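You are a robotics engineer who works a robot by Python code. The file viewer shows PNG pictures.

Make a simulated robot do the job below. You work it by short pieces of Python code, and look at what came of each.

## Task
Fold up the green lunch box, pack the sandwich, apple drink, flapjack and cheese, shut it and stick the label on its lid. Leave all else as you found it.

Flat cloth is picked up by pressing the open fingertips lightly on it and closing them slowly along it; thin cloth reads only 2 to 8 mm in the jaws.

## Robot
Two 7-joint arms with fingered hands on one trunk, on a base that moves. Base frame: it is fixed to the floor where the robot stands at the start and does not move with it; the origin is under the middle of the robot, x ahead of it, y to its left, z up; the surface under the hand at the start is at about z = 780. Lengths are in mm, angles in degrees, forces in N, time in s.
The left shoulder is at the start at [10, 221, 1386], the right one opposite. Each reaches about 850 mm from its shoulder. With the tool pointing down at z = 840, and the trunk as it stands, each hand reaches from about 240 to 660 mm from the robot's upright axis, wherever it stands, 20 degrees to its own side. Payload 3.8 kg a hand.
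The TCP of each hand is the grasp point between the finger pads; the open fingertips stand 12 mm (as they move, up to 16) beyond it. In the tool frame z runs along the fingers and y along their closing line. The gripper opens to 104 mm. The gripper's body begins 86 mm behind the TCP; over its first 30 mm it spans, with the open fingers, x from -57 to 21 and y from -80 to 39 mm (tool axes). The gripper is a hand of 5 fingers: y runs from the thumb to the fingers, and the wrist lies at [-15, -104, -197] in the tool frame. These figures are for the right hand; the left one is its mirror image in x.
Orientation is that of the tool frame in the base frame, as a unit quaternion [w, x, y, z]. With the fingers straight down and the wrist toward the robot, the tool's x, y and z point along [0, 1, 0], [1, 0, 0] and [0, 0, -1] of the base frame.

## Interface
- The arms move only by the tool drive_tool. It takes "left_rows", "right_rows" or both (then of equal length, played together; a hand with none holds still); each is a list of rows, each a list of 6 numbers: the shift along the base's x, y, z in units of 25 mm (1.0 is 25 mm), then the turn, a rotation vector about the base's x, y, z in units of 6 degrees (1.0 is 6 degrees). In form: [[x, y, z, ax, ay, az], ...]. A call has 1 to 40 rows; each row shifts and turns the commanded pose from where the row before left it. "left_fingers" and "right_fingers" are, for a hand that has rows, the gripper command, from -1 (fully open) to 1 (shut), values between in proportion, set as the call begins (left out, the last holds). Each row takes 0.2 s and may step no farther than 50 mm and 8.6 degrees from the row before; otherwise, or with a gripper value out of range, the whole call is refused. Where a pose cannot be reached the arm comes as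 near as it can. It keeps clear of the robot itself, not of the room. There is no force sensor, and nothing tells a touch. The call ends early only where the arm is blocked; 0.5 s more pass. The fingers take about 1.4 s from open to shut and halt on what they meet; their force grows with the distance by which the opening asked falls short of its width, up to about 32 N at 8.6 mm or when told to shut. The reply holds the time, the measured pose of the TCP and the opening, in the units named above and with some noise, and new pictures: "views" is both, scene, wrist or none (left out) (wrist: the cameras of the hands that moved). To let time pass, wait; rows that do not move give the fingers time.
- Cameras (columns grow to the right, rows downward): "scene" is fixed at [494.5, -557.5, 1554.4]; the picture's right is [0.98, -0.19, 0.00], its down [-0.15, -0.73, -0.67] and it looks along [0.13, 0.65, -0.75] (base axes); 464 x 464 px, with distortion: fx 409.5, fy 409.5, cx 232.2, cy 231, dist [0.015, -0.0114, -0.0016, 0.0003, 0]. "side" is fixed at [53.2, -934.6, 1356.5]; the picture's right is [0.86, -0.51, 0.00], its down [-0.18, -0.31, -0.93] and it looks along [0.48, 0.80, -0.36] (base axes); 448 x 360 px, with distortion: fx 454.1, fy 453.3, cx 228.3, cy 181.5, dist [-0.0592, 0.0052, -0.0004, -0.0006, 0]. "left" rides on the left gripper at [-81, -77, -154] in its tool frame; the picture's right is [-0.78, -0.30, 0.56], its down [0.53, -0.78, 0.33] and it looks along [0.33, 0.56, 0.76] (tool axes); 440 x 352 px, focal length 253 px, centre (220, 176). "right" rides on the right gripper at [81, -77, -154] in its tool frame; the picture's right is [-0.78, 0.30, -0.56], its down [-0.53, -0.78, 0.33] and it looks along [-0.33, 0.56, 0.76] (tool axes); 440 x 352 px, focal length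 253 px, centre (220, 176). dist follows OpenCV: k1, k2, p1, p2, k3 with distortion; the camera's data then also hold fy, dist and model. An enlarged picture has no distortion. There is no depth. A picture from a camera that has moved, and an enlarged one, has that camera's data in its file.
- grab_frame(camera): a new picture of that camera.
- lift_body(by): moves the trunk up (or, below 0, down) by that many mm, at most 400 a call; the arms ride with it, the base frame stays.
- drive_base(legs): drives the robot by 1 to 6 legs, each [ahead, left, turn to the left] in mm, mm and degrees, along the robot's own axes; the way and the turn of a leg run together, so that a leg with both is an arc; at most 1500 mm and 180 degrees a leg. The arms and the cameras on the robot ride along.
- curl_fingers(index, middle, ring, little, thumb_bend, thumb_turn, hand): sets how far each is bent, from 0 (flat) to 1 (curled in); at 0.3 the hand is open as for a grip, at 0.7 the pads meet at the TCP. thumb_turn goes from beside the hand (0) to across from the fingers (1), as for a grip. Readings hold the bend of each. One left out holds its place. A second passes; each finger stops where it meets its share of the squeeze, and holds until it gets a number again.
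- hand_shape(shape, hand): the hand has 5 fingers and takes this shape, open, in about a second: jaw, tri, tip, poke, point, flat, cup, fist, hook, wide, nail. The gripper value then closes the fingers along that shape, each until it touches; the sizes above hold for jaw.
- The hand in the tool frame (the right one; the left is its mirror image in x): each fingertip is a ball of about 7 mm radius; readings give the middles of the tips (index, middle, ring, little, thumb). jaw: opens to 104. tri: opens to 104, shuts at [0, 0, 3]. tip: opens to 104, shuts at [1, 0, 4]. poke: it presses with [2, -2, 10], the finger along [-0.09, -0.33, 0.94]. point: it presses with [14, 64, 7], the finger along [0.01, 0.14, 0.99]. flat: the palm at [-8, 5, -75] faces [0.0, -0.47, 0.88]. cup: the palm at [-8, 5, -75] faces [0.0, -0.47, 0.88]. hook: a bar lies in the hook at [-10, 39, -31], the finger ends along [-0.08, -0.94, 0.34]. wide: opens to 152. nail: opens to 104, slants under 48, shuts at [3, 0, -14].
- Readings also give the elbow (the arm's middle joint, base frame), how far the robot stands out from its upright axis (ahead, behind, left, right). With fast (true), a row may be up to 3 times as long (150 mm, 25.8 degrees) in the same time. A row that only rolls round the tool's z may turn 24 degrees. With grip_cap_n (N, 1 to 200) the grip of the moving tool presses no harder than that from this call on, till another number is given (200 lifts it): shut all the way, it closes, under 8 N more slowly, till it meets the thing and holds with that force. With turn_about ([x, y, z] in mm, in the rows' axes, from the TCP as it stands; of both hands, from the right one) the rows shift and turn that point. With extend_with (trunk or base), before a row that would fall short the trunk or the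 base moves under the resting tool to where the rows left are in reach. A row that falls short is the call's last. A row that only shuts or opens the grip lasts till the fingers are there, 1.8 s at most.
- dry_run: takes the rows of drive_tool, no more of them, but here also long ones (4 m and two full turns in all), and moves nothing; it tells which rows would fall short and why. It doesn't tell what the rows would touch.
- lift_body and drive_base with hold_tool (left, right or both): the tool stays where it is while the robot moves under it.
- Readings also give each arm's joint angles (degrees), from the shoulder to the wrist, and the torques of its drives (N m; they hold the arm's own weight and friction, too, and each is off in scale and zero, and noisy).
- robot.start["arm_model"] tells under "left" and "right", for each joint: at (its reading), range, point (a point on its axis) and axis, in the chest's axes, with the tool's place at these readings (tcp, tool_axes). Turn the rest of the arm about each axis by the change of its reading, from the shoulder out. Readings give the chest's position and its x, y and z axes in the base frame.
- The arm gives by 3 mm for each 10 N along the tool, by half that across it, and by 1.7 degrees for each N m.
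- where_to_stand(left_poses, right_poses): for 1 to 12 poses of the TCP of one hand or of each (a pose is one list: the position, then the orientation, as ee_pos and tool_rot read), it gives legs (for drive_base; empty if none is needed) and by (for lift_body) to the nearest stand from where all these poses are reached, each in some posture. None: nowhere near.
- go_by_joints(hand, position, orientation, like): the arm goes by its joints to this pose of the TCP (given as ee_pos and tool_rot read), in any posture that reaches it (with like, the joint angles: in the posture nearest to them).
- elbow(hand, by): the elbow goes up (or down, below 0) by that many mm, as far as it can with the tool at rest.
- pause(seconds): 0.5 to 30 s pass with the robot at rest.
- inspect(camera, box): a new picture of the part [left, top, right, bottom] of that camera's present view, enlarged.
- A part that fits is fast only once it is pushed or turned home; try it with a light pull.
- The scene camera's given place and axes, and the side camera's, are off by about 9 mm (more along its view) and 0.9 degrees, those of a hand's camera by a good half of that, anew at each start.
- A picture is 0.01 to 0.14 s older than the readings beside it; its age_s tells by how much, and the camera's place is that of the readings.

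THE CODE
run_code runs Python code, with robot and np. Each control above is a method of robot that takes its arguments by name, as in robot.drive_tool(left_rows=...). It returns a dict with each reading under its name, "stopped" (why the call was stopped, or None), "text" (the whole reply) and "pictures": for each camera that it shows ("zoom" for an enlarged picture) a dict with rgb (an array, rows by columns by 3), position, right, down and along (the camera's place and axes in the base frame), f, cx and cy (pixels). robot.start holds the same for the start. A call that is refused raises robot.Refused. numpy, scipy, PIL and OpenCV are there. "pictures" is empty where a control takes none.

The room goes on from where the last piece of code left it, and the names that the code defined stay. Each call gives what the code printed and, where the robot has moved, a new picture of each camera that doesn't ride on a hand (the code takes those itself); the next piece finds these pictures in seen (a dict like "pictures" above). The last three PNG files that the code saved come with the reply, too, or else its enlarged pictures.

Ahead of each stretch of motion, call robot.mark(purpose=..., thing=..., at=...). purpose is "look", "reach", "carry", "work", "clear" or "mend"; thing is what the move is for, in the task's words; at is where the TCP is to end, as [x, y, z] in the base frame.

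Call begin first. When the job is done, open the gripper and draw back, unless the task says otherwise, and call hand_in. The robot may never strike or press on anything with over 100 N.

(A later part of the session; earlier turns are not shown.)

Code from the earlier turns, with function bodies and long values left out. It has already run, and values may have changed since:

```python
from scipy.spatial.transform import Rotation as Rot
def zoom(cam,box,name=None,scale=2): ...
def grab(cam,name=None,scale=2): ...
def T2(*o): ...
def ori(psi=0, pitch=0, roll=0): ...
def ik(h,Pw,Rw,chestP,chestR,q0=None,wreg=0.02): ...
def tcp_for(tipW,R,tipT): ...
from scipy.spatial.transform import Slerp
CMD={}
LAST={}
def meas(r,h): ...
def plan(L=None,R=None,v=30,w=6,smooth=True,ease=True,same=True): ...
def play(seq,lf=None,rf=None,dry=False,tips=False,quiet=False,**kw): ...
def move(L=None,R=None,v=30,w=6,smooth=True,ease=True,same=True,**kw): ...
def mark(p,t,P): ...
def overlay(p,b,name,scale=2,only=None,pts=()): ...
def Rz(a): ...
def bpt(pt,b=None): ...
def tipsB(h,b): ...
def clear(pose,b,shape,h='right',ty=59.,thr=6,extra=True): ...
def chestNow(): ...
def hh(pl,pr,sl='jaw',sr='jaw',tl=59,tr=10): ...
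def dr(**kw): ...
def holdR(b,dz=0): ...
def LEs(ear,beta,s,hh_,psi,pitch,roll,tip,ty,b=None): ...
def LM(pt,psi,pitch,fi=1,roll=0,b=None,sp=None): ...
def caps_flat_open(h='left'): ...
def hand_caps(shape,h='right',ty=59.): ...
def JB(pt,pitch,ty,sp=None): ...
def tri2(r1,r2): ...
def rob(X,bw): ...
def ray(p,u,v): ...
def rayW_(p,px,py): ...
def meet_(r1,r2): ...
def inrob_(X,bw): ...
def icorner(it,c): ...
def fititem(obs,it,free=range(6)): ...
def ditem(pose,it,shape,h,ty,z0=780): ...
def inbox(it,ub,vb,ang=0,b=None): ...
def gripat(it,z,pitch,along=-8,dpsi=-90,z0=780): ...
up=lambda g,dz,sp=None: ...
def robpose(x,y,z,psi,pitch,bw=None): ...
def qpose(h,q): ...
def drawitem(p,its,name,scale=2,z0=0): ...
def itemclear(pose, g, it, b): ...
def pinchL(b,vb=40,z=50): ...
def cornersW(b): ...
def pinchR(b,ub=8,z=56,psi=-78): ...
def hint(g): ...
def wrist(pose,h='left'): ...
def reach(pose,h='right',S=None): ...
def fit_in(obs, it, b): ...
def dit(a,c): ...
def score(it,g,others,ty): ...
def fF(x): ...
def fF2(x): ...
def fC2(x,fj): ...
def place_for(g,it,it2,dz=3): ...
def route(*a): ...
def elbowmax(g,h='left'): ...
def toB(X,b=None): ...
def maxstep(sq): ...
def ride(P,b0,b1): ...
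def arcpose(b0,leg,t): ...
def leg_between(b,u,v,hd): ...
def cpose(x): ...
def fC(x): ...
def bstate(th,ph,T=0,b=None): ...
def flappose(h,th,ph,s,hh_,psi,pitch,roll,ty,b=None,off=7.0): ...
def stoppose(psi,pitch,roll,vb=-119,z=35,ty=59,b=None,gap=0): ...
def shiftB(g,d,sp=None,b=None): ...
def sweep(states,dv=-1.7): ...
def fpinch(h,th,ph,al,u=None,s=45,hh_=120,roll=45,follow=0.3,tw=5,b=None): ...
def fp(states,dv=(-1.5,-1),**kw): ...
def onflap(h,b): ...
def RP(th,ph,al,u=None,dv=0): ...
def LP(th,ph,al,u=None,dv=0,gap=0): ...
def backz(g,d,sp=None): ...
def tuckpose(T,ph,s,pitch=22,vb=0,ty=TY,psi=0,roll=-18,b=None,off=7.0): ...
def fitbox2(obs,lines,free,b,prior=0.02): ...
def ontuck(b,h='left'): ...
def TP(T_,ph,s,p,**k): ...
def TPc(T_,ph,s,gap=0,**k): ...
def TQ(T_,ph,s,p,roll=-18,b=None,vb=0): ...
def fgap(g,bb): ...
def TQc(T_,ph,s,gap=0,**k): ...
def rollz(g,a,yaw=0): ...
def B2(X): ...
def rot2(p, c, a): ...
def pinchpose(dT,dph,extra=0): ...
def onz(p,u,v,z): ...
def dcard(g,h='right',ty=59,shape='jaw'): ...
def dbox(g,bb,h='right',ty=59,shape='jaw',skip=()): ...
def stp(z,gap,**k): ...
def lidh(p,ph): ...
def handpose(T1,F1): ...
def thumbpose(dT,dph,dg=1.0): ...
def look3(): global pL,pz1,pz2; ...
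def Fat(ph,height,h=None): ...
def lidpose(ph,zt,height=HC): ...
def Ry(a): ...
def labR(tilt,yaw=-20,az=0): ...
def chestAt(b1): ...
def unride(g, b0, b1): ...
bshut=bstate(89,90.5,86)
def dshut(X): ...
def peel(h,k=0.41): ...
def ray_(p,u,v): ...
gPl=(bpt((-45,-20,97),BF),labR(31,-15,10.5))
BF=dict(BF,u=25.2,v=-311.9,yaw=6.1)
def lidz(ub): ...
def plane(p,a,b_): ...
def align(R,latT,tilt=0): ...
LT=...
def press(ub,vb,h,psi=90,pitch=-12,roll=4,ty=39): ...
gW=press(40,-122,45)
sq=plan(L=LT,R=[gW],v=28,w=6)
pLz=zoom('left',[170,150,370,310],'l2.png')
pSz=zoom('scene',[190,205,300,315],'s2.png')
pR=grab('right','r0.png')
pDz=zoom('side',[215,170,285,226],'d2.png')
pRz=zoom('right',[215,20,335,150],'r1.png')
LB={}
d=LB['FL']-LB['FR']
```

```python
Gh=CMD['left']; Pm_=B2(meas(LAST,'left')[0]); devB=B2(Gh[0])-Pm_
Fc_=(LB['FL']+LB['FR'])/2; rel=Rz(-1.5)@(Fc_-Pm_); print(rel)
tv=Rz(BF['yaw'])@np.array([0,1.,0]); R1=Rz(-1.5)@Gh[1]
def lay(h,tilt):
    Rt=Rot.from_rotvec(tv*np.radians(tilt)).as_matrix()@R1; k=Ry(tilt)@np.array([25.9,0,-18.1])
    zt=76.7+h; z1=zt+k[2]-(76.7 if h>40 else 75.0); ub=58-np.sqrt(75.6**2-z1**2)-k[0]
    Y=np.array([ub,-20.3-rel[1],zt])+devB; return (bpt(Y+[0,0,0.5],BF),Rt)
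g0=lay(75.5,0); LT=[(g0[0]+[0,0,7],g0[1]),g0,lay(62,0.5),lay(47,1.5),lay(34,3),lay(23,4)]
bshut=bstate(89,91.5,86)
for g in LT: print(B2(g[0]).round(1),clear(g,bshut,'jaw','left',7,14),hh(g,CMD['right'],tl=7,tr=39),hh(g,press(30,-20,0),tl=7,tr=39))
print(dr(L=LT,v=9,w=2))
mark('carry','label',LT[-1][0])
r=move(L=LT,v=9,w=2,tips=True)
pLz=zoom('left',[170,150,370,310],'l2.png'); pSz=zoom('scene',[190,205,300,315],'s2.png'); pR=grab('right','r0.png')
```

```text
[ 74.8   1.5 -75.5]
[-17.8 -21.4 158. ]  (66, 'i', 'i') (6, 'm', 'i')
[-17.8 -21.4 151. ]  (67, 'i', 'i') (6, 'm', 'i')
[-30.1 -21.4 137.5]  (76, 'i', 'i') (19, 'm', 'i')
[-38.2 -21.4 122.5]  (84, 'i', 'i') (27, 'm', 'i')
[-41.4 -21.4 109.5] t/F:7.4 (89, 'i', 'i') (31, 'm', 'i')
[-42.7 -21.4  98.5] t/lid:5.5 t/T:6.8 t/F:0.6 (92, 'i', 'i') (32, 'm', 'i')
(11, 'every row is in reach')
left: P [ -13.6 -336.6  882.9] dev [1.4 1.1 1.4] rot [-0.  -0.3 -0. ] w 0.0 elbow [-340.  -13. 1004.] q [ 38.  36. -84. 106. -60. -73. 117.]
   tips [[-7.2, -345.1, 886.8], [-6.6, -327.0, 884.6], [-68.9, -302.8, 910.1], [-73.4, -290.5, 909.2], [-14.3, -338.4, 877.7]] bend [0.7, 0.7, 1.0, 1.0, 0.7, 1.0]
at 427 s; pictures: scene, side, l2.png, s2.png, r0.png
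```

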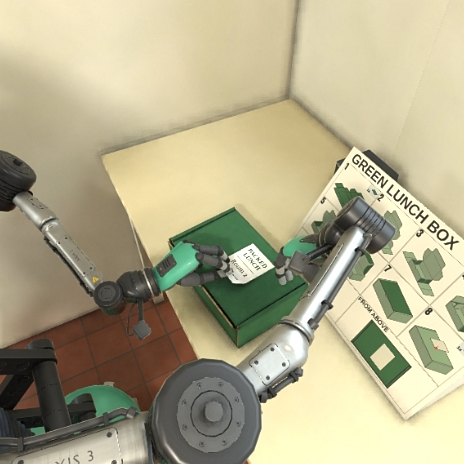

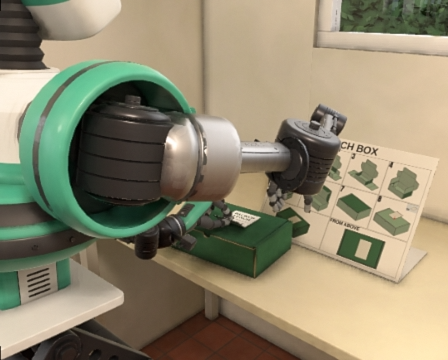

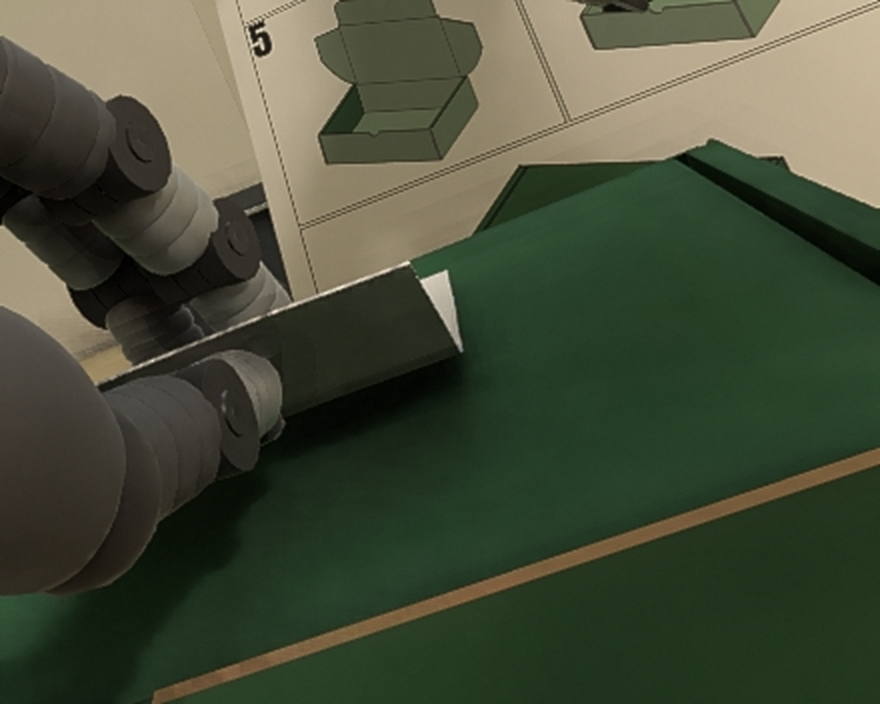

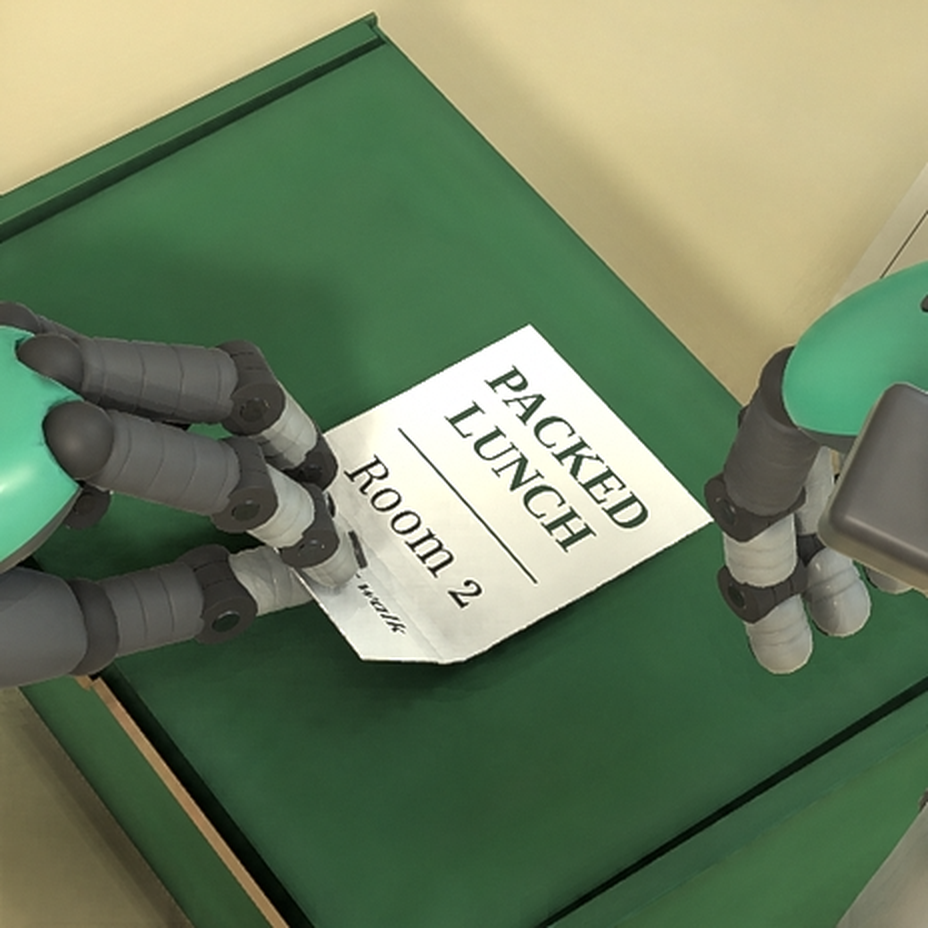

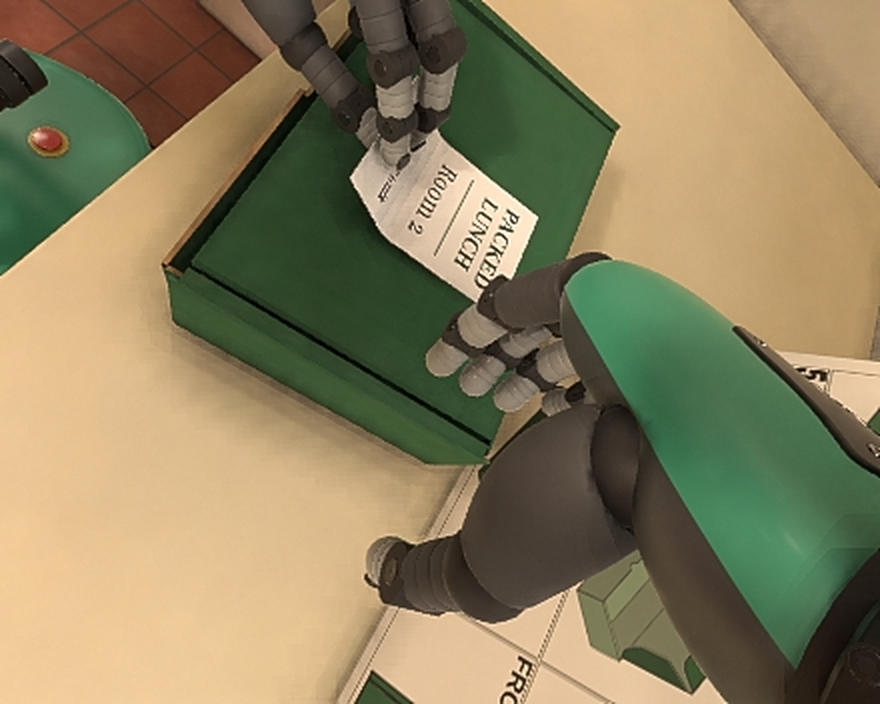

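```python
pDz=zoom('side',[205,190,275,246],'d2.png')
for k,v in {'FL':[(pSz,530,323),(pR,538,216)],'FR':[(pSz,713,521),(pLz,448,270)],'NR':[(pLz,411,262),(pSz,361,659),(pR,351,178)],'K1':[(pLz,462,350),(pR,386,237),(pSz,452,662)]}.items():
    X,e=T2(*v); LB[k]=B2(X); print(k,B2(X).round(1),e)
print(B2(onz(pSz,530,323,860)).round(1),B2(onz(pSz,713,521,860)).round(1))
```

```text
FL [55.5 16.7 80.2] [0.1 0.1]
FR [ 56.9 -58.8  77.2] [0.8 0.8]
NR [-47.3 -58.6 105.4] [1.3 0.7 1. ]
K1 [-19.3 -58.2  80.5] [1.5 1.9 2.1]
[57.3 18.9 77. ] [ 57.3 -57.8  77. ]
at 427 s; pictures: d2.png
```

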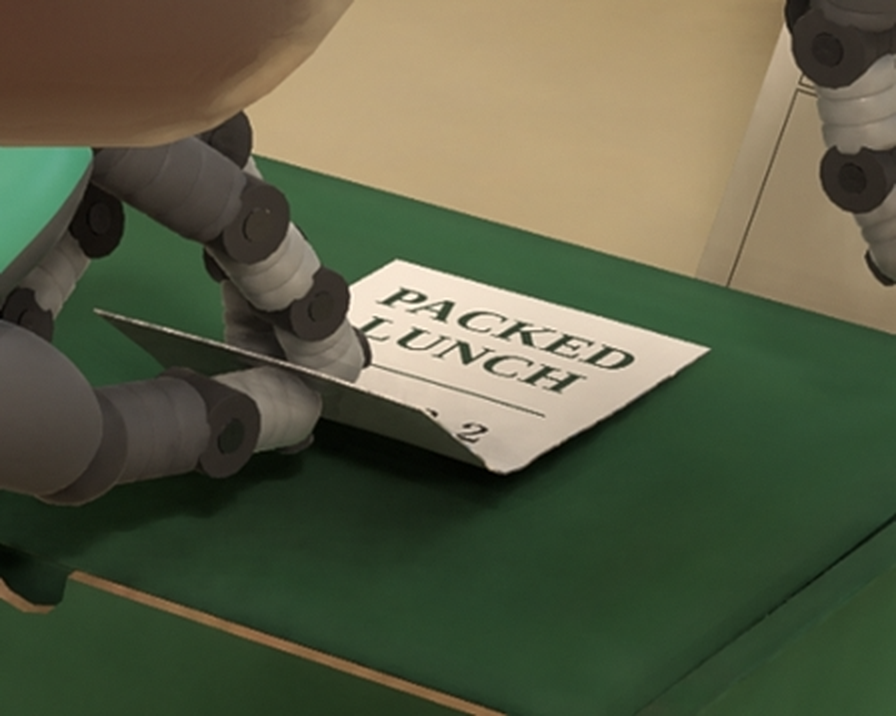

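```python
gP1=press(33,-20,-3.5)
RT=[press(36,-50,26),press(33,-20,9)+(9,),gP1+(5,)]
print(dr(R=RT,v=20,w=4),hh(CMD['left'],gP1,tl=7,tr=39))
mark('work','label (press it on the lid)',gP1[0])
r=move(R=RT,v=20,w=4,tips=True); print(tipsB('right',BF).round(1).tolist())
pSz=zoom('scene',[190,205,300,315],'s2.png'); pDz=zoom('side',[205,190,275,246],'d2.png'); pLz=zoom('left',[170,150,370,310],'l2.png')
```

```text
(12, 'every row is in reach') (35, 'm', 'i')
right: P [  53.7 -363.9  880.3] dev [-0.3  2.5  5.1] rot [ 0.6 -0.3  0.2] w 63.9 elbow [-198. -580. 1139.] q [ 78.   1. -77.  34.  95. -76. -67.]
   tips [[43.0, -327.4, 869.6], [59.2, -325.0, 869.4], [75.7, -322.5, 870.9], [91.7, -315.5, 881.0], [58.4, -404.0, 885.4]] bend [0.46, 0.46, 0.45, 0.45, 0.45, 0.99]
[[16.0, -17.3, 86.6], [32.4, -16.6, 86.4], [49.1, -15.9, 87.9], [65.7, -10.6, 98.0], [23.2, -95.1, 102.4]]
at 430 s; pictures: scene, side, s2.png, d2.png, l2.png
```

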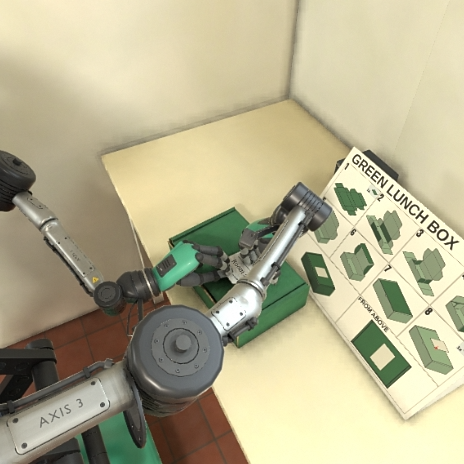

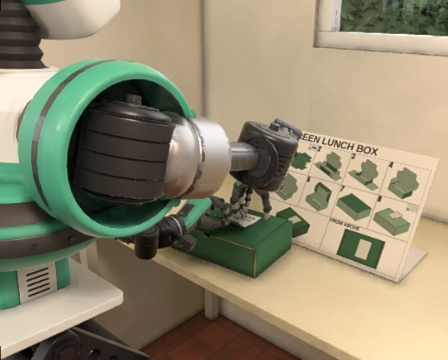

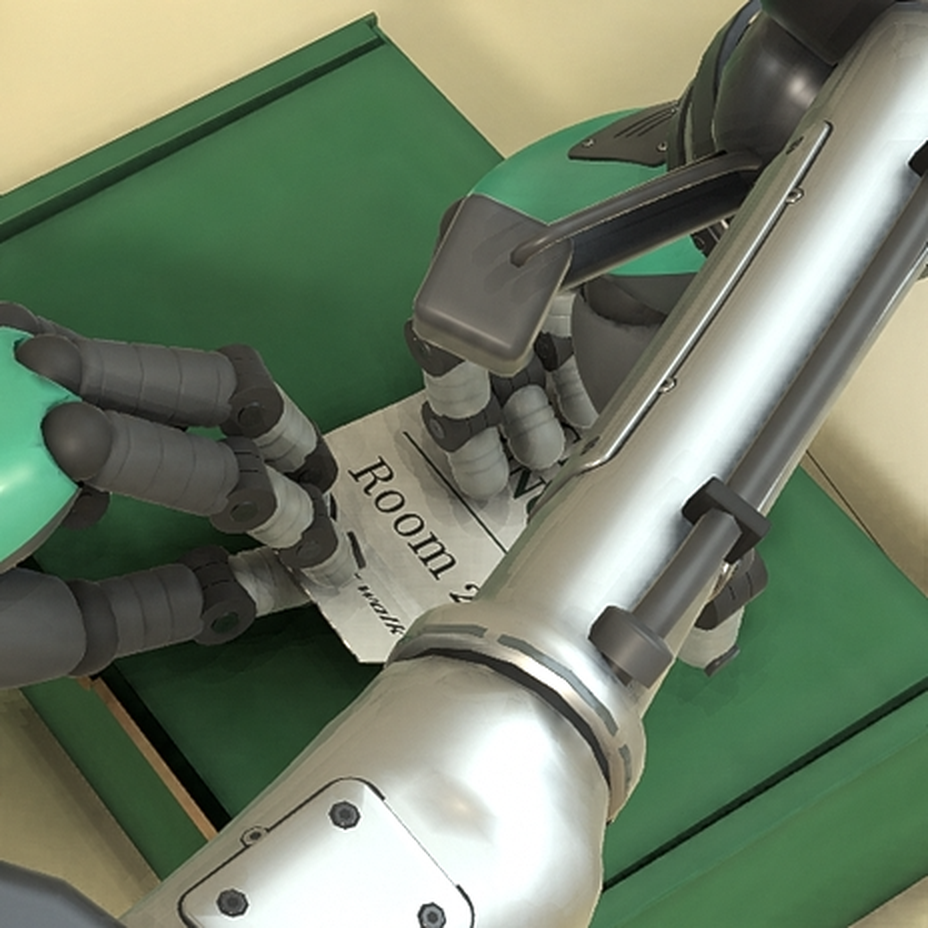

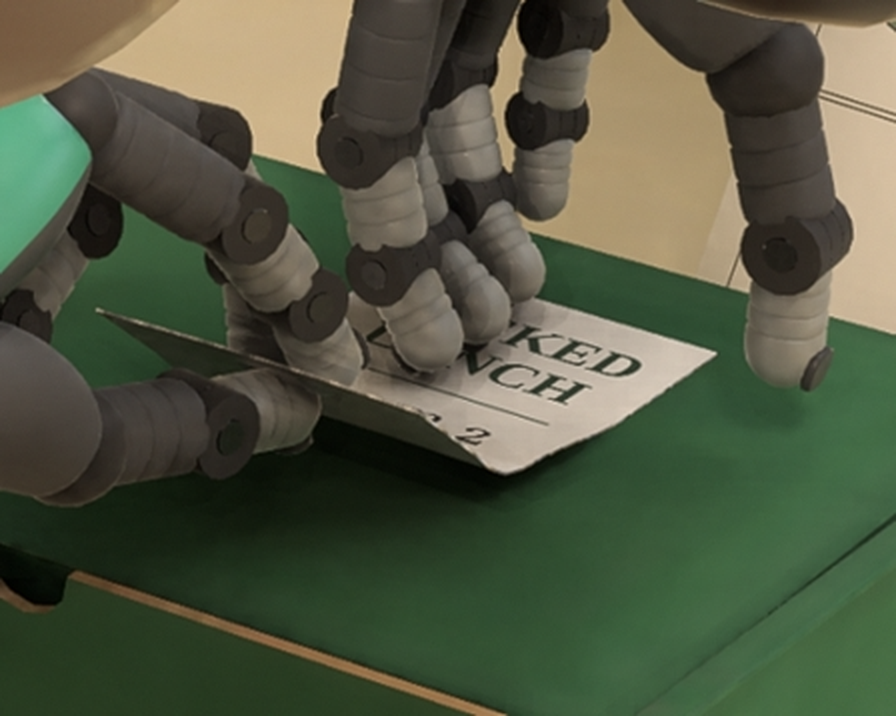

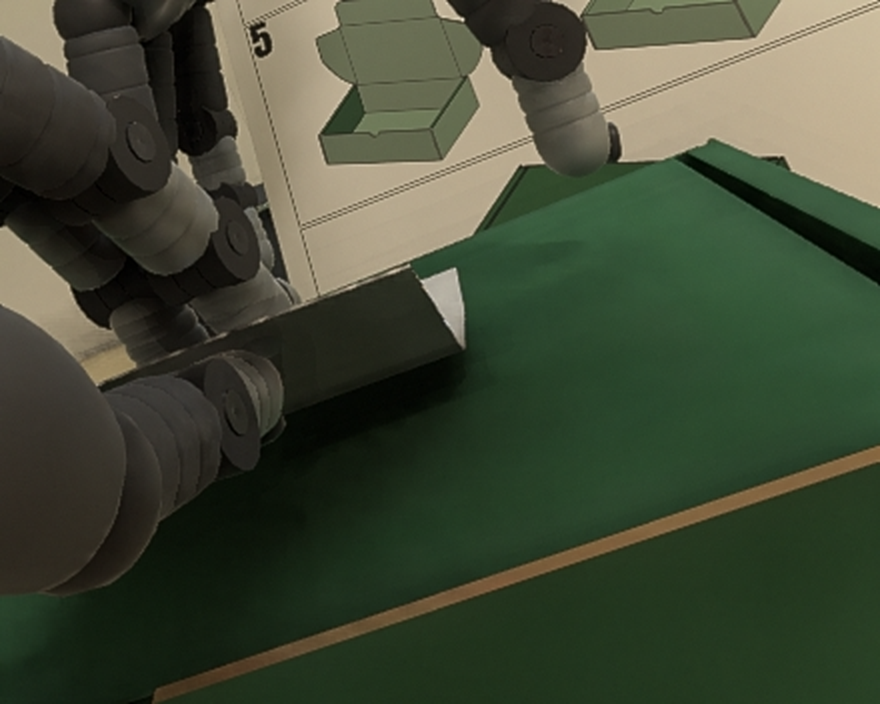

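```python
print('idx centre',B2(T2((pDz,433,343),(pSz,482,476))[0]).round(1),'mid',B2(T2((pDz,481,313),(pSz,539,445))[0]).round(1),'thumb',B2(T2((pDz,782,355),(pLz,570,140))[0]).round(1))
print('FR',B2(T2((pDz,717,353),(pLz,457,268))[0]).round(1),'K1',B2(T2((pDz,503,473),(pLz,465,348))[0]).round(1))
print([k for k in LAST if k.startswith('right')]); print(LAST['right_joint torques'] if 'right_joint torques' in LAST else '')
pz=zoom('side',[232,208,256,227],'d3.png'); pR=zoom('right',[190,120,310,216],'r0.png')
```

```text
idx centre [ 14.9 -19.3  84.9] mid [ 32.1 -19.4  84.9] thumb [ 20.9 -95.9 101.3]
FR [ 55.7 -61.2  77.4] K1 [-20.7 -60.   81.3]
['right_ee_pos', 'right_tool_rot', 'right_width', 'right_shape', 'right_bend', 'right_fingertips', 'right_joint angles', 'right_joint torques', 'right_elbow', "right joints allow a turn about the tool's z of", 'right hand out of reach, approached as far as the arm can']
[14.56, 0.46, 2.74, 1.7, -0.18, 0.25, -0.11]
at 430 s; pictures: d3.png, r0.png
```

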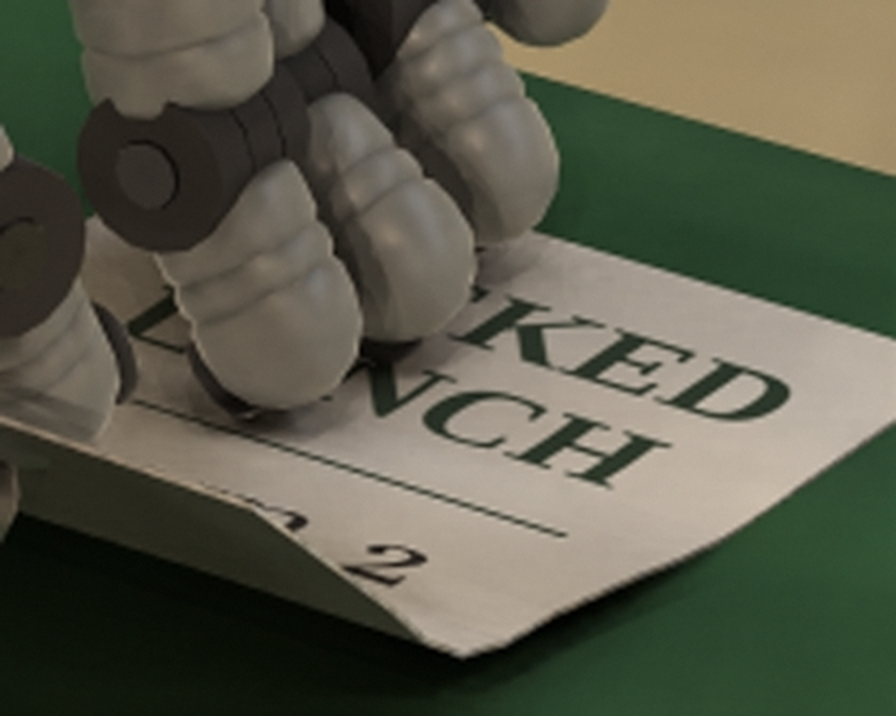

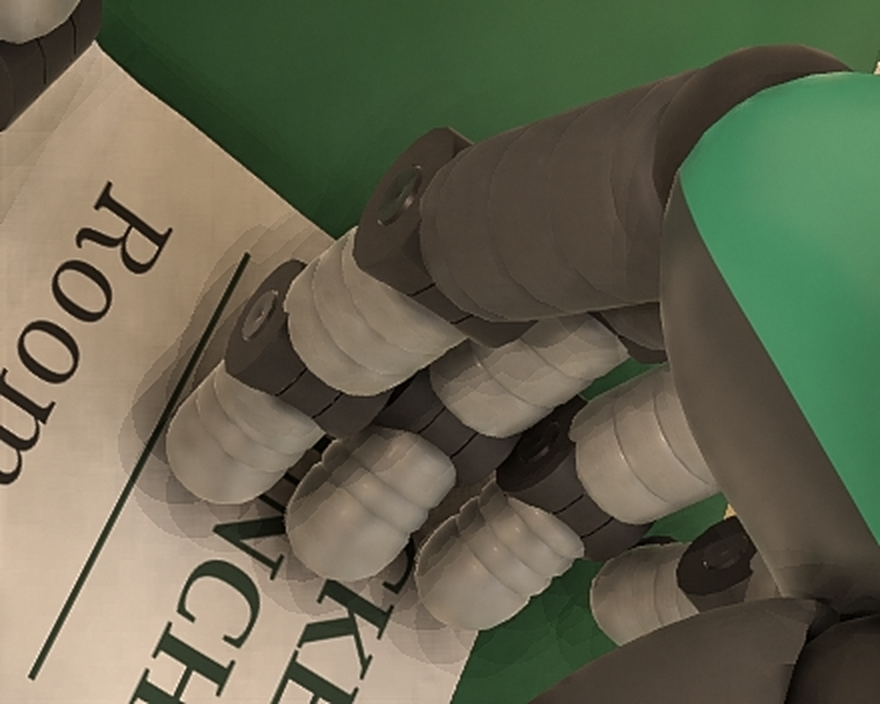

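```python
Ls=CMD['left']
gRestL=(np.array([-35.,-150,950]),Rot.from_rotvec(tv*np.radians(14)).as_matrix()@Ls[1])
LT=[shiftB(Ls,(-4,0,2),6),shiftB(Ls,(-26,0,5),12),shiftB(Ls,(-38,25,22)),gRestL]
print(dr(L=LT,v=28,w=5))
sq=plan(L=LT,v=28,w=5); sq['left']=[shiftB(Ls,(0,0,1.5))]+sq['left']
print([clear(g,bshut,'jaw','left',16,5) for g in sq['left']])
mark('clear','label',gRestL[0])
k=next(i for i,g in enumerate(sq['left']) if B2(g[0])[0]<B2(Ls[0])[0]-30)
r=play({'left':sq['left'][:k+1]},lf=0.66,tips=True)
pSz=zoom('scene',[190,205,300,315],'s2.png'); pDz=zoom('side',[195,190,275,254],'d2.png'); pLz=zoom('left',[170,150,370,310],'l2.png')
```

```text
(12, 'every row is in reach')
['t/lid:2.2 t/F:0.8 t/T:4.3', 't/lid:2.0 t/F:0.7 t/T:4.0', 't/lid:3.7 t/F:2.4', 't/F:3.9', '', '', '', '', '', '', '', '', '']
left: P [ -48.7 -332.9  893.9] dev [0.1 0.7 1.3] rot [-0.  -0.5 -0.1] w 17.5 elbow [-356.    1. 1003.] q [ 35.  40. -85. 113. -62. -76. 114.]
   tips [[-37.7, -340.1, 906.2], [-36.6, -322.3, 903.2], [-98.2, -300.2, 912.9], [-103.5, -289.7, 913.6], [-56.2, -335.3, 878.9]] bend [0.62, 0.63, 0.95, 0.96, 0.64, 1.0]
at 432 s; pictures: scene, side, s2.png, d2.png, l2.png
```

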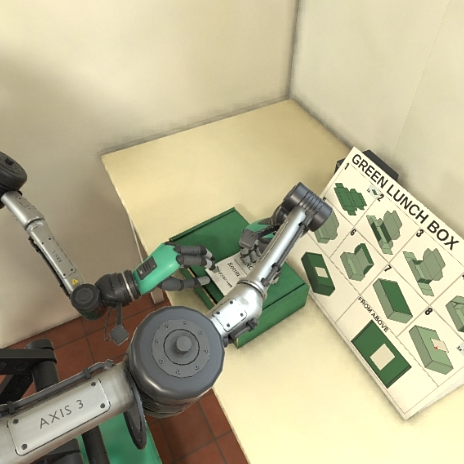

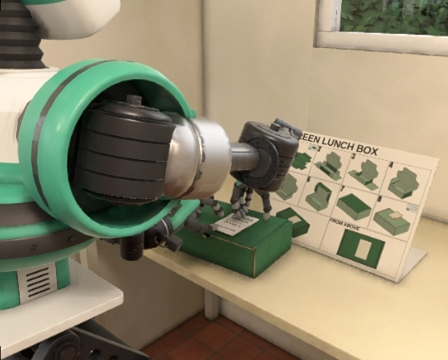

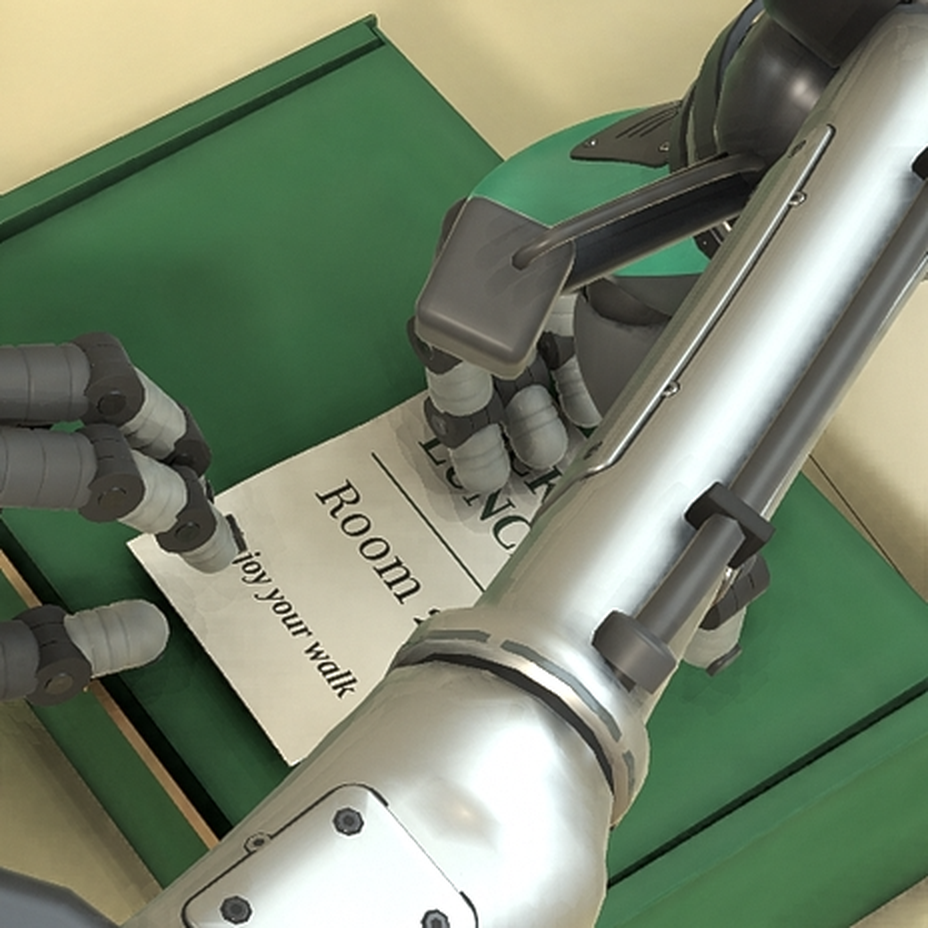

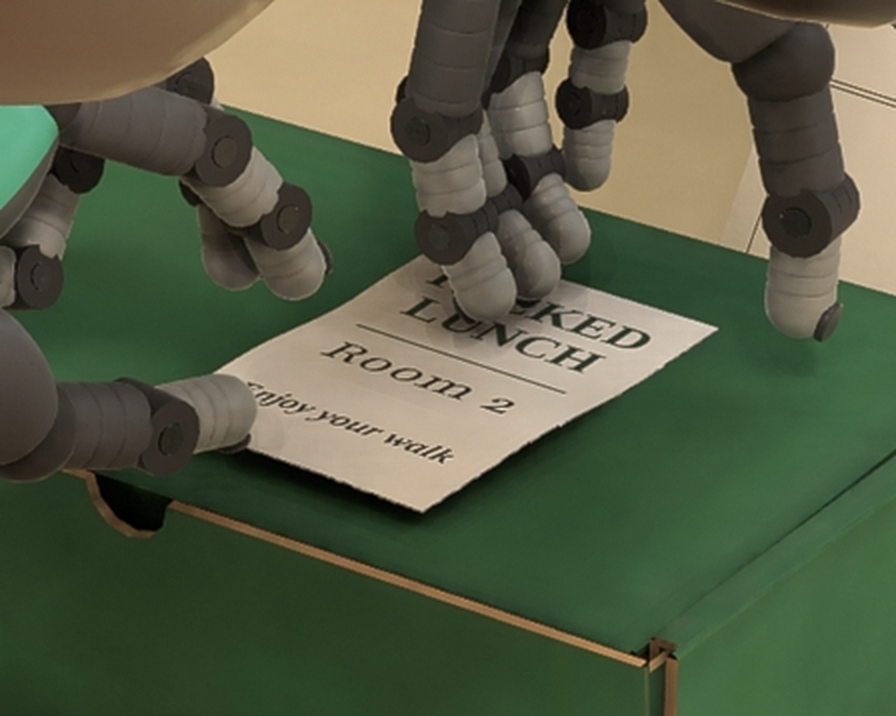

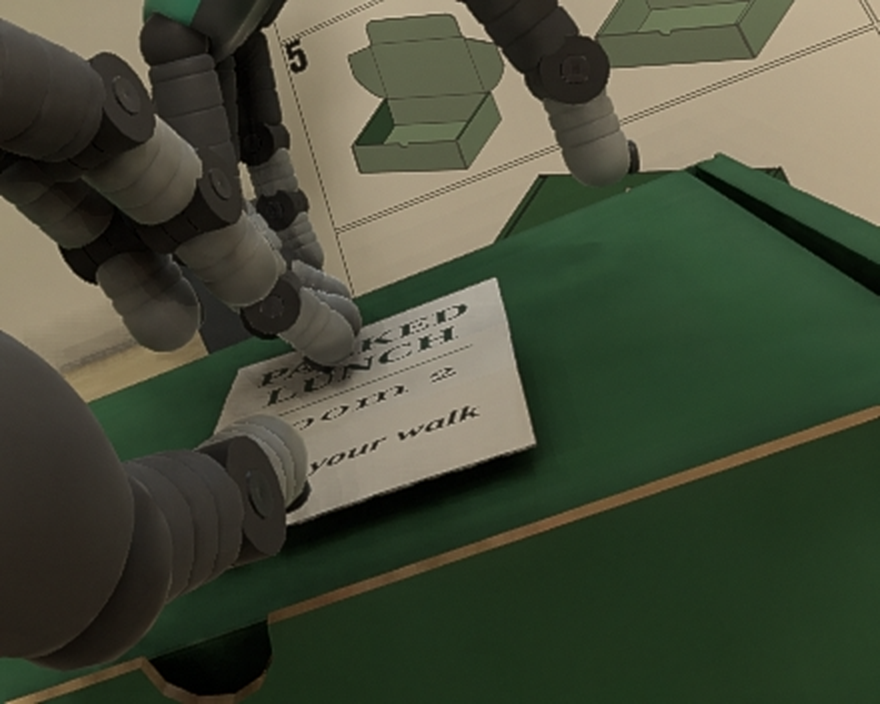

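```python
for k,v in {'FL':[(pLz,240,367)],'FR':[(pLz,497,278),(pDz,718,328)],'NR':[(pLz,535,445),(pSz,289,765),(pDz,421,512)],'NL':[(pSz,127,543),(pDz,0,0)][:1]}.items():
    if len(v)>1: X,e=T2(*v); LB[k]=B2(X); print(k,B2(X).round(1),e)
print('NL',B2(onz(pSz,127,543,783+LB['NR'][2])).round(1))
r=robot.grab_frame(camera='right'); print({k:r[k] for k in r if k.startswith('right_')})
print('idx centre',B2(T2((pDz,484,295),(pSz,482,468))[0]).round(1),'mid',B2(T2((pDz,531,273),(pSz,539,445))[0]).round(1))
pz=zoom('left',[215,200,275,248],'l3.png'); pz2=zoom('side',[230,206,254,225],'d3.png')
```

```text
FR [ 46.5 -61.4  75.9] [1.2 1.2]
NR [-67.6 -57.6  76.5] [1.3 0.6 1. ]
NL [-65.4  18.8  76.5]
{}
idx centre [ 16.2 -17.   85. ] mid [ 31.9 -19.4  85.2]
at 432 s; pictures: l3.png, d3.png
```

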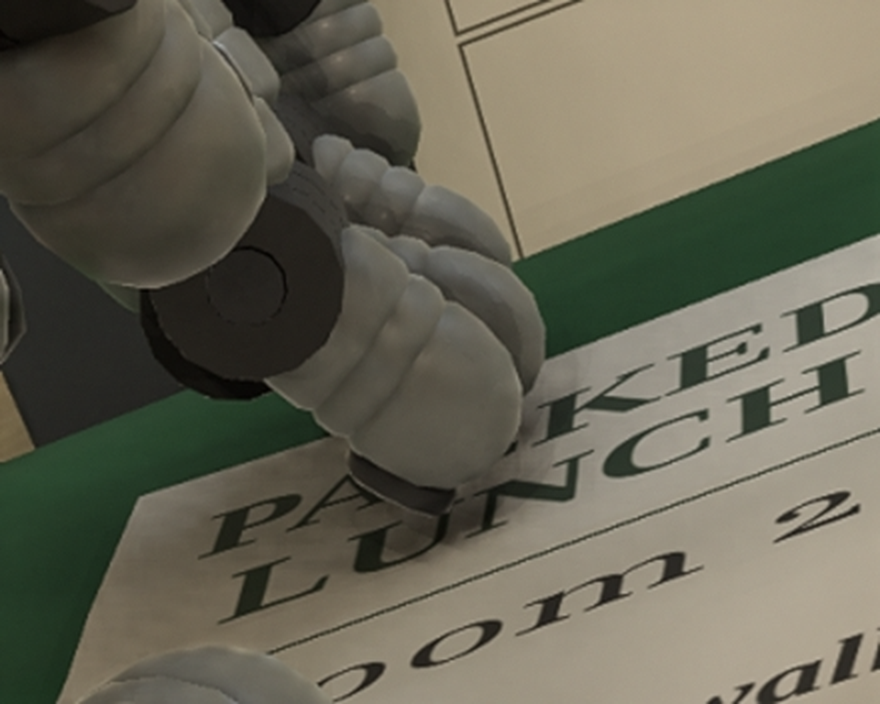

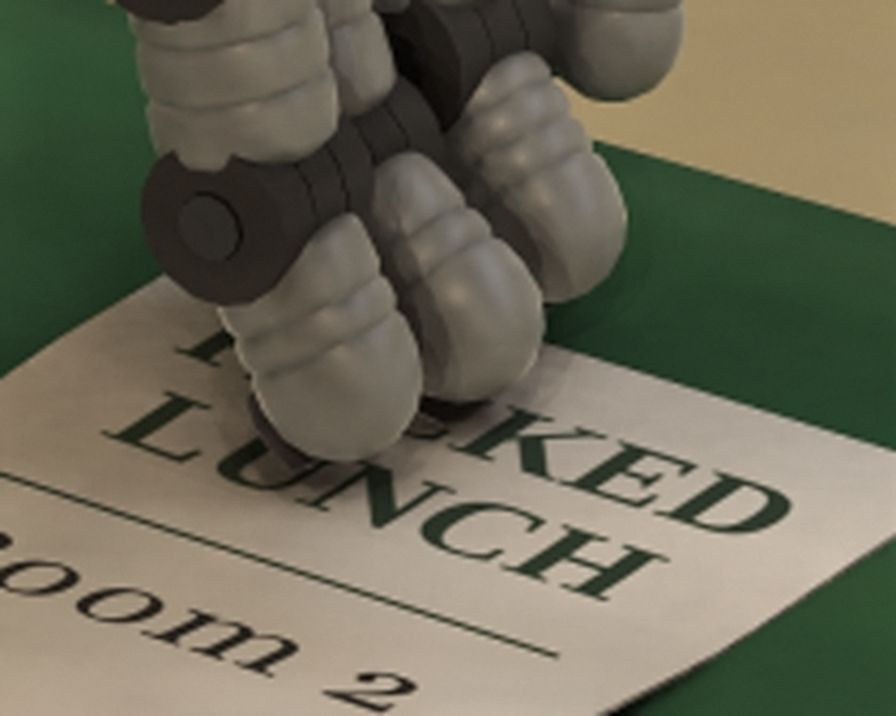

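```python
g=shiftB(CMD['right'],(11,0,0))
mark('mend','label',g[0])
r=move(R=[g],v=4,w=2,tips=True); print(tipsB('right',BF).round(1).tolist(),LAST['right_joint torques'])
pSz=zoom('scene',[190,205,300,315],'s2.png'); pDz=zoom('side',[195,190,275,254],'d2.png'); pLz=zoom('left',[170,150,370,310],'l2.png')
```

```text
right: P [  64.9 -363.2  881.1] dev [-0.1  2.1  5.9] rot [ 0.8 -0.1  0.3] w 65.3 elbow [-201. -542. 1146.] q [ 80.  -6. -76.  21.  96. -77. -74.]
   tips [[53.6, -326.2, 870.1], [71.1, -323.2, 868.4], [86.8, -321.7, 871.9], [102.8, -314.7, 881.9], [69.6, -403.3, 886.0]] bend [0.45, 0.45, 0.45, 0.45, 0.45, 0.99]
[[26.7, -17.2, 87.1], [44.5, -16.1, 85.4], [60.2, -16.3, 88.9], [76.9, -11.1, 98.9], [34.5, -95.6, 103.0]] [14.86, -0.79, 1.3, 1.8, -0.35, 0.77, -0.03]
at 433 s; pictures: scene, side, s2.png, d2.png, l2.png
```

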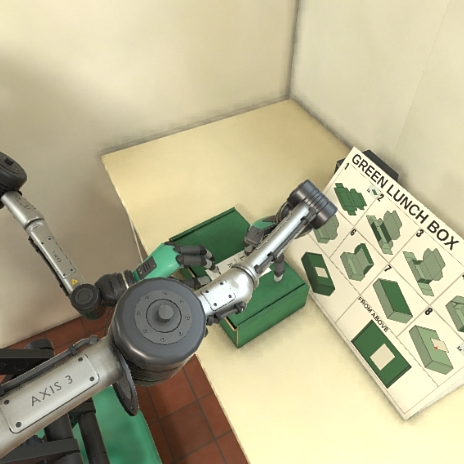

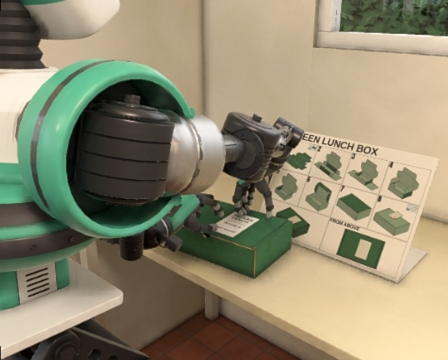

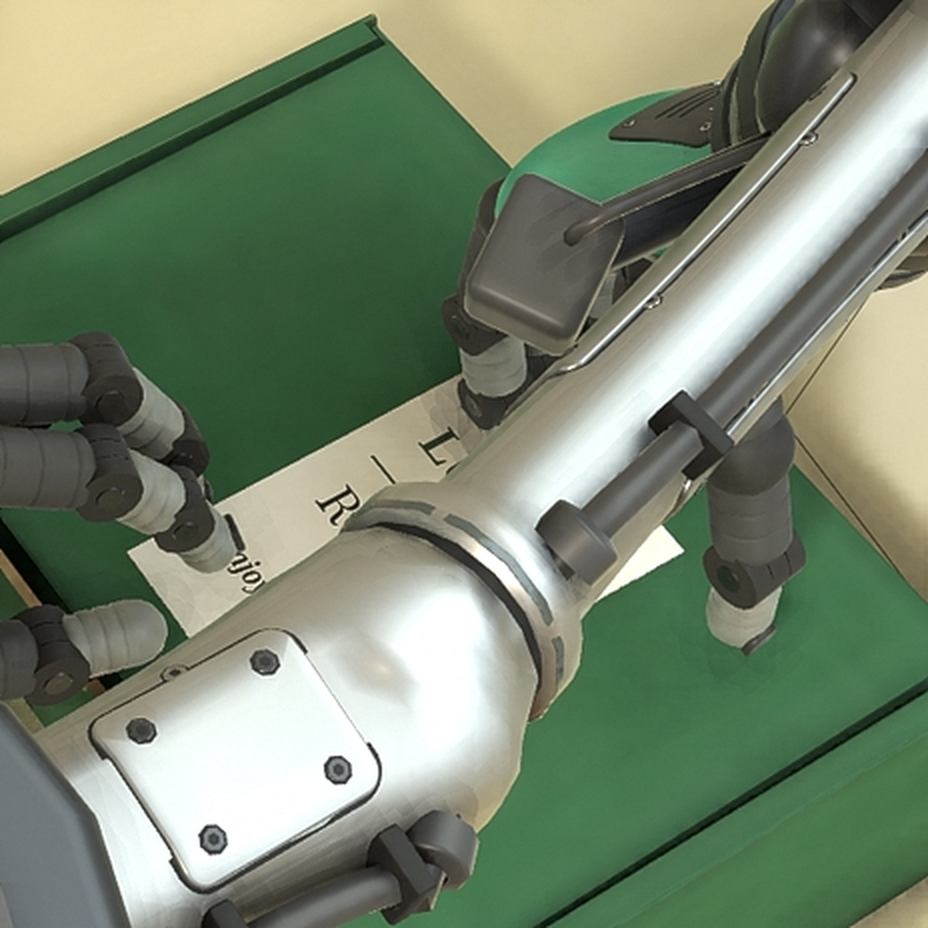

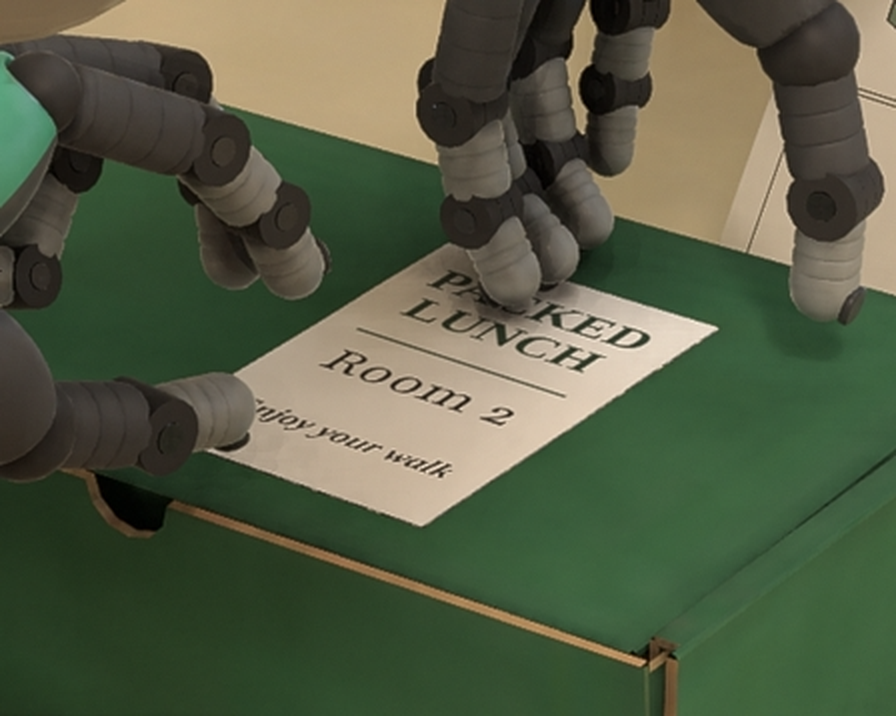

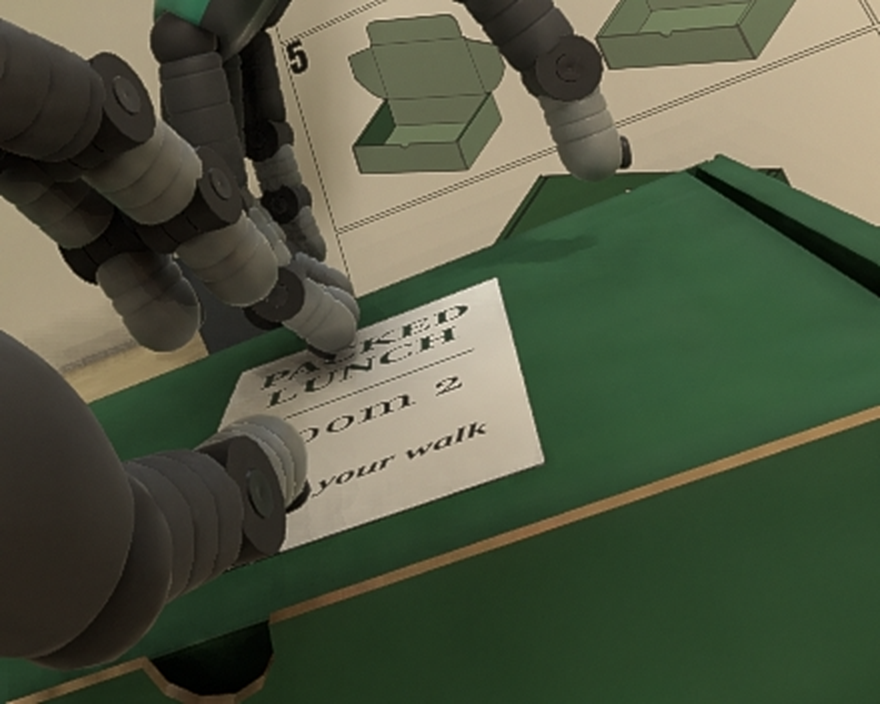

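```python
for k,v in {'FR':[(pLz,498,278),(pDz,718,328),(pSz,685,549)],'NR':[(pLz,543,463),(pDz,422,526)]}.items():
    X,e=T2(*v); LB[k]=B2(X); print(k,B2(X).round(1),e)
print('NL',B2(onz(pSz,128,553,783+73.5)).round(1))
def lidz(ub): return 783+75.0+0.026*ub
def press(ub,vb,h,psi=6,pitch=-8,roll=5,ty=59):
    R=ori(psi+BF['yaw'],pitch,roll); X=bpt((ub,vb,0),BF); X[2]=lidz(ub)+7+h; return (tcp_for(X,R,[-11,ty,4]),R)
Ls=CMD['left']; Rs=CMD['right']
LT=[shiftB(Ls,(-4,25,16)),gRestL]
gA=press(26,-21,8); Rm=Slerp([0,1],Rot.from_matrix([Rs[1],gA[1]]))
RT=[(Rs[0]+[-6,0,16],Rm(0.05).as_matrix()),(np.array([22.,-372,905]),Rm(0.5).as_matrix()),(gA[0]+[0,-3,14],Rm(0.97).as_matrix()),gA]
sq=plan(L=LT,R=RT,v=30,w=7.5,same=False); print(len(sq['left']),dr(L=LT,R=RT,v=30,w=7.5,same=False))
cp,cr=chestNow(); q=np.array(LAST['right_joint angles'])
for a,g in zip(sq['left'],sq['right']):
    q,e,pp=ik('right',g[0],g[1],cp,cr,q0=q); print(g[0].round(),hh(a,g,tl=16,tr=59),dbox(g,bshut),dbox(a,bshut,'left',16),np.round(q),reach(g))
```

```text
FR [ 46.6 -61.1  76.2] [1.5 0.8 0.8]
NR [-66.8 -57.7  72.7] [1.1 1.1]
NL [-65.8  18.   73.5]
13 (13, 'every row is in reach')
[  60. -365.  889.] (75, 'm', 'i') (5.3, 'm', 'lid') (19.1, 't', 'F') [ 78.  -0. -72.  33.  91. -77. -64.] 612
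[  53. -366.  895.] (77, 'm', 'i') (11.6, 'm', 'lid') (28.6, 't', 'F') [ 74.   5. -67.  45.  84. -77. -52.] 595
[  45. -367.  900.] (78, 'i', 'i') (16.3, 'm', 'lid') (38.6, 't', 'F') [ 70.   9. -62.  55.  76. -77. -41.] 577
[  38. -369.  902.] (85, 'i', 'i') (19.6, 'm', 'lid') (48.3, 't', 'F') [ 65.  11. -57.  63.  69. -77. -31.] 560
[  31. -371.  904.] (98, 'i', 'i') (21.8, 'm', 'lid') (57.1, 't', 'F') [ 62.  13. -54.  70.  63. -77. -21.] 543
[  25. -372.  905.] (117, 'i', 'i') (22.9, 'm', 'lid') (63.9, 't', 'lid') [ 58.  14. -51.  75.  57. -78. -12.] 527
[  18. -371.  905.] (138, 'i', 'i') (23.4, 'm', 'lid') (69.3, 't', 'lid') [ 55.  15. -50.  80.  52. -78.  -3.] 513
[  12. -367.  905.] (139, 'cam', 'cam') (23.6, 'm', 'lid') (77.1, 't', 'lid') [ 53.  15. -50.  84.  47. -79.   6.] 500
[   5. -359.  904.] (128, 'cam', 'cam') (23.5, 'm', 'lid') (82.6, 't', 'lid') [ 52.  15. -51.  88.  42. -79.  16.] 489
[  -1. -350.  904.] (114, 'cam', 'cam') (23.1, 'm', 'lid') (82.6, 't', 'lid') [ 52.  15. -53.  90.  38. -80.  26.] 482
[  -4. -341.  902.] (104, 'cam', 'cam') (22.0, 'm', 'lid') (82.6, 't', 'lid') [ 52.  15. -55.  91.  34. -81.  37.] 478
[  -5. -335.  901.] (100, 'cam', 'cam') (20.5, 'm', 'lid') (82.6, 't', 'lid') [ 53.  14. -58.  91.  32. -82.  45.] 477
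[  -5. -332.  887.] (96, 'cam', 'cam') (6.8, 'm', 'lid') (82.6, 't', 'lid') [ 53.  14. -59.  90.  30. -81.  48.] 481
at 433 s; pictures: scene, side
```

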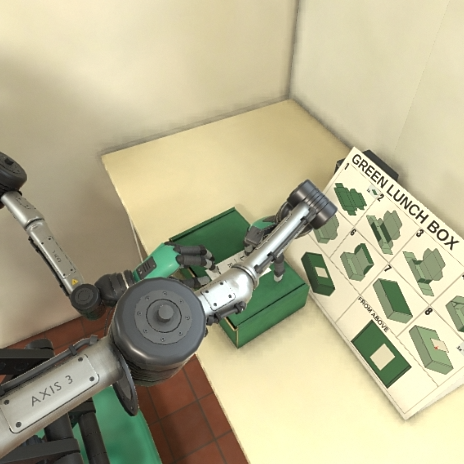

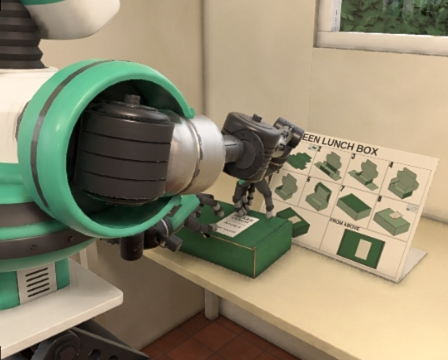

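```python
mark('mend','label',gA[0])
r=play({h:s[:3] for h,s in sq.items()},quiet=True)
r=play({h:s[3:] for h,s in sq.items()},rf=-1,tips=True); print(tipsB('right',BF).round(1).tolist(),LAST['right_joint torques'])
pSz=zoom('scene',[190,205,300,315],'s2.png'); pDz=zoom('side',[195,190,275,254],'d2.png'); pRz=zoom('right',[130,110,310,254],'r1.png')
```

```text
left: P [ -33.4 -149.1  951.9] dev [1.6 0.9 1.9] rot [-0.1 -0.1 -0.1] w 17.3 elbow [-427.  121. 1156.] q [ 40.  80. -74. 132. -35. -53. 121.]
   tips [[-19.7, -156.0, 961.4], [-19.4, -138.3, 957.6], [-76.8, -115.7, 981.6], [-81.8, -105.1, 983.3], [-44.3, -151.9, 939.2]] bend [0.63, 0.63, 0.95, 0.96, 0.64, 1.0]
right: P [  -6.7 -332.7  889. ] dev [-1.3 -0.2  2.2] rot [-0.  -0.1  0.1] w 98.1 elbow [-206. -681. 1139.] q [ 78.  21. -90.  91.  51. -66.  66.]
   tips [[47.7, -313.5, 878.6], [51.9, -329.7, 876.5], [57.3, -345.9, 878.3], [60.0, -363.0, 896.6], [-64.6, -345.6, 895.3]] bend [0.3, 0.3, 0.3, 0.31, 0.34, 0.97]
[[22.2, -4.0, 95.6], [24.6, -20.5, 93.5], [28.3, -37.2, 95.3], [29.1, -54.5, 113.6], [-92.8, -24.0, 112.3]] [15.49, -1.0, 7.53, 2.23, -0.39, 0.42, -0.05]
at 437 s; pictures: scene, side, s2.png, d2.png, r1.png
```

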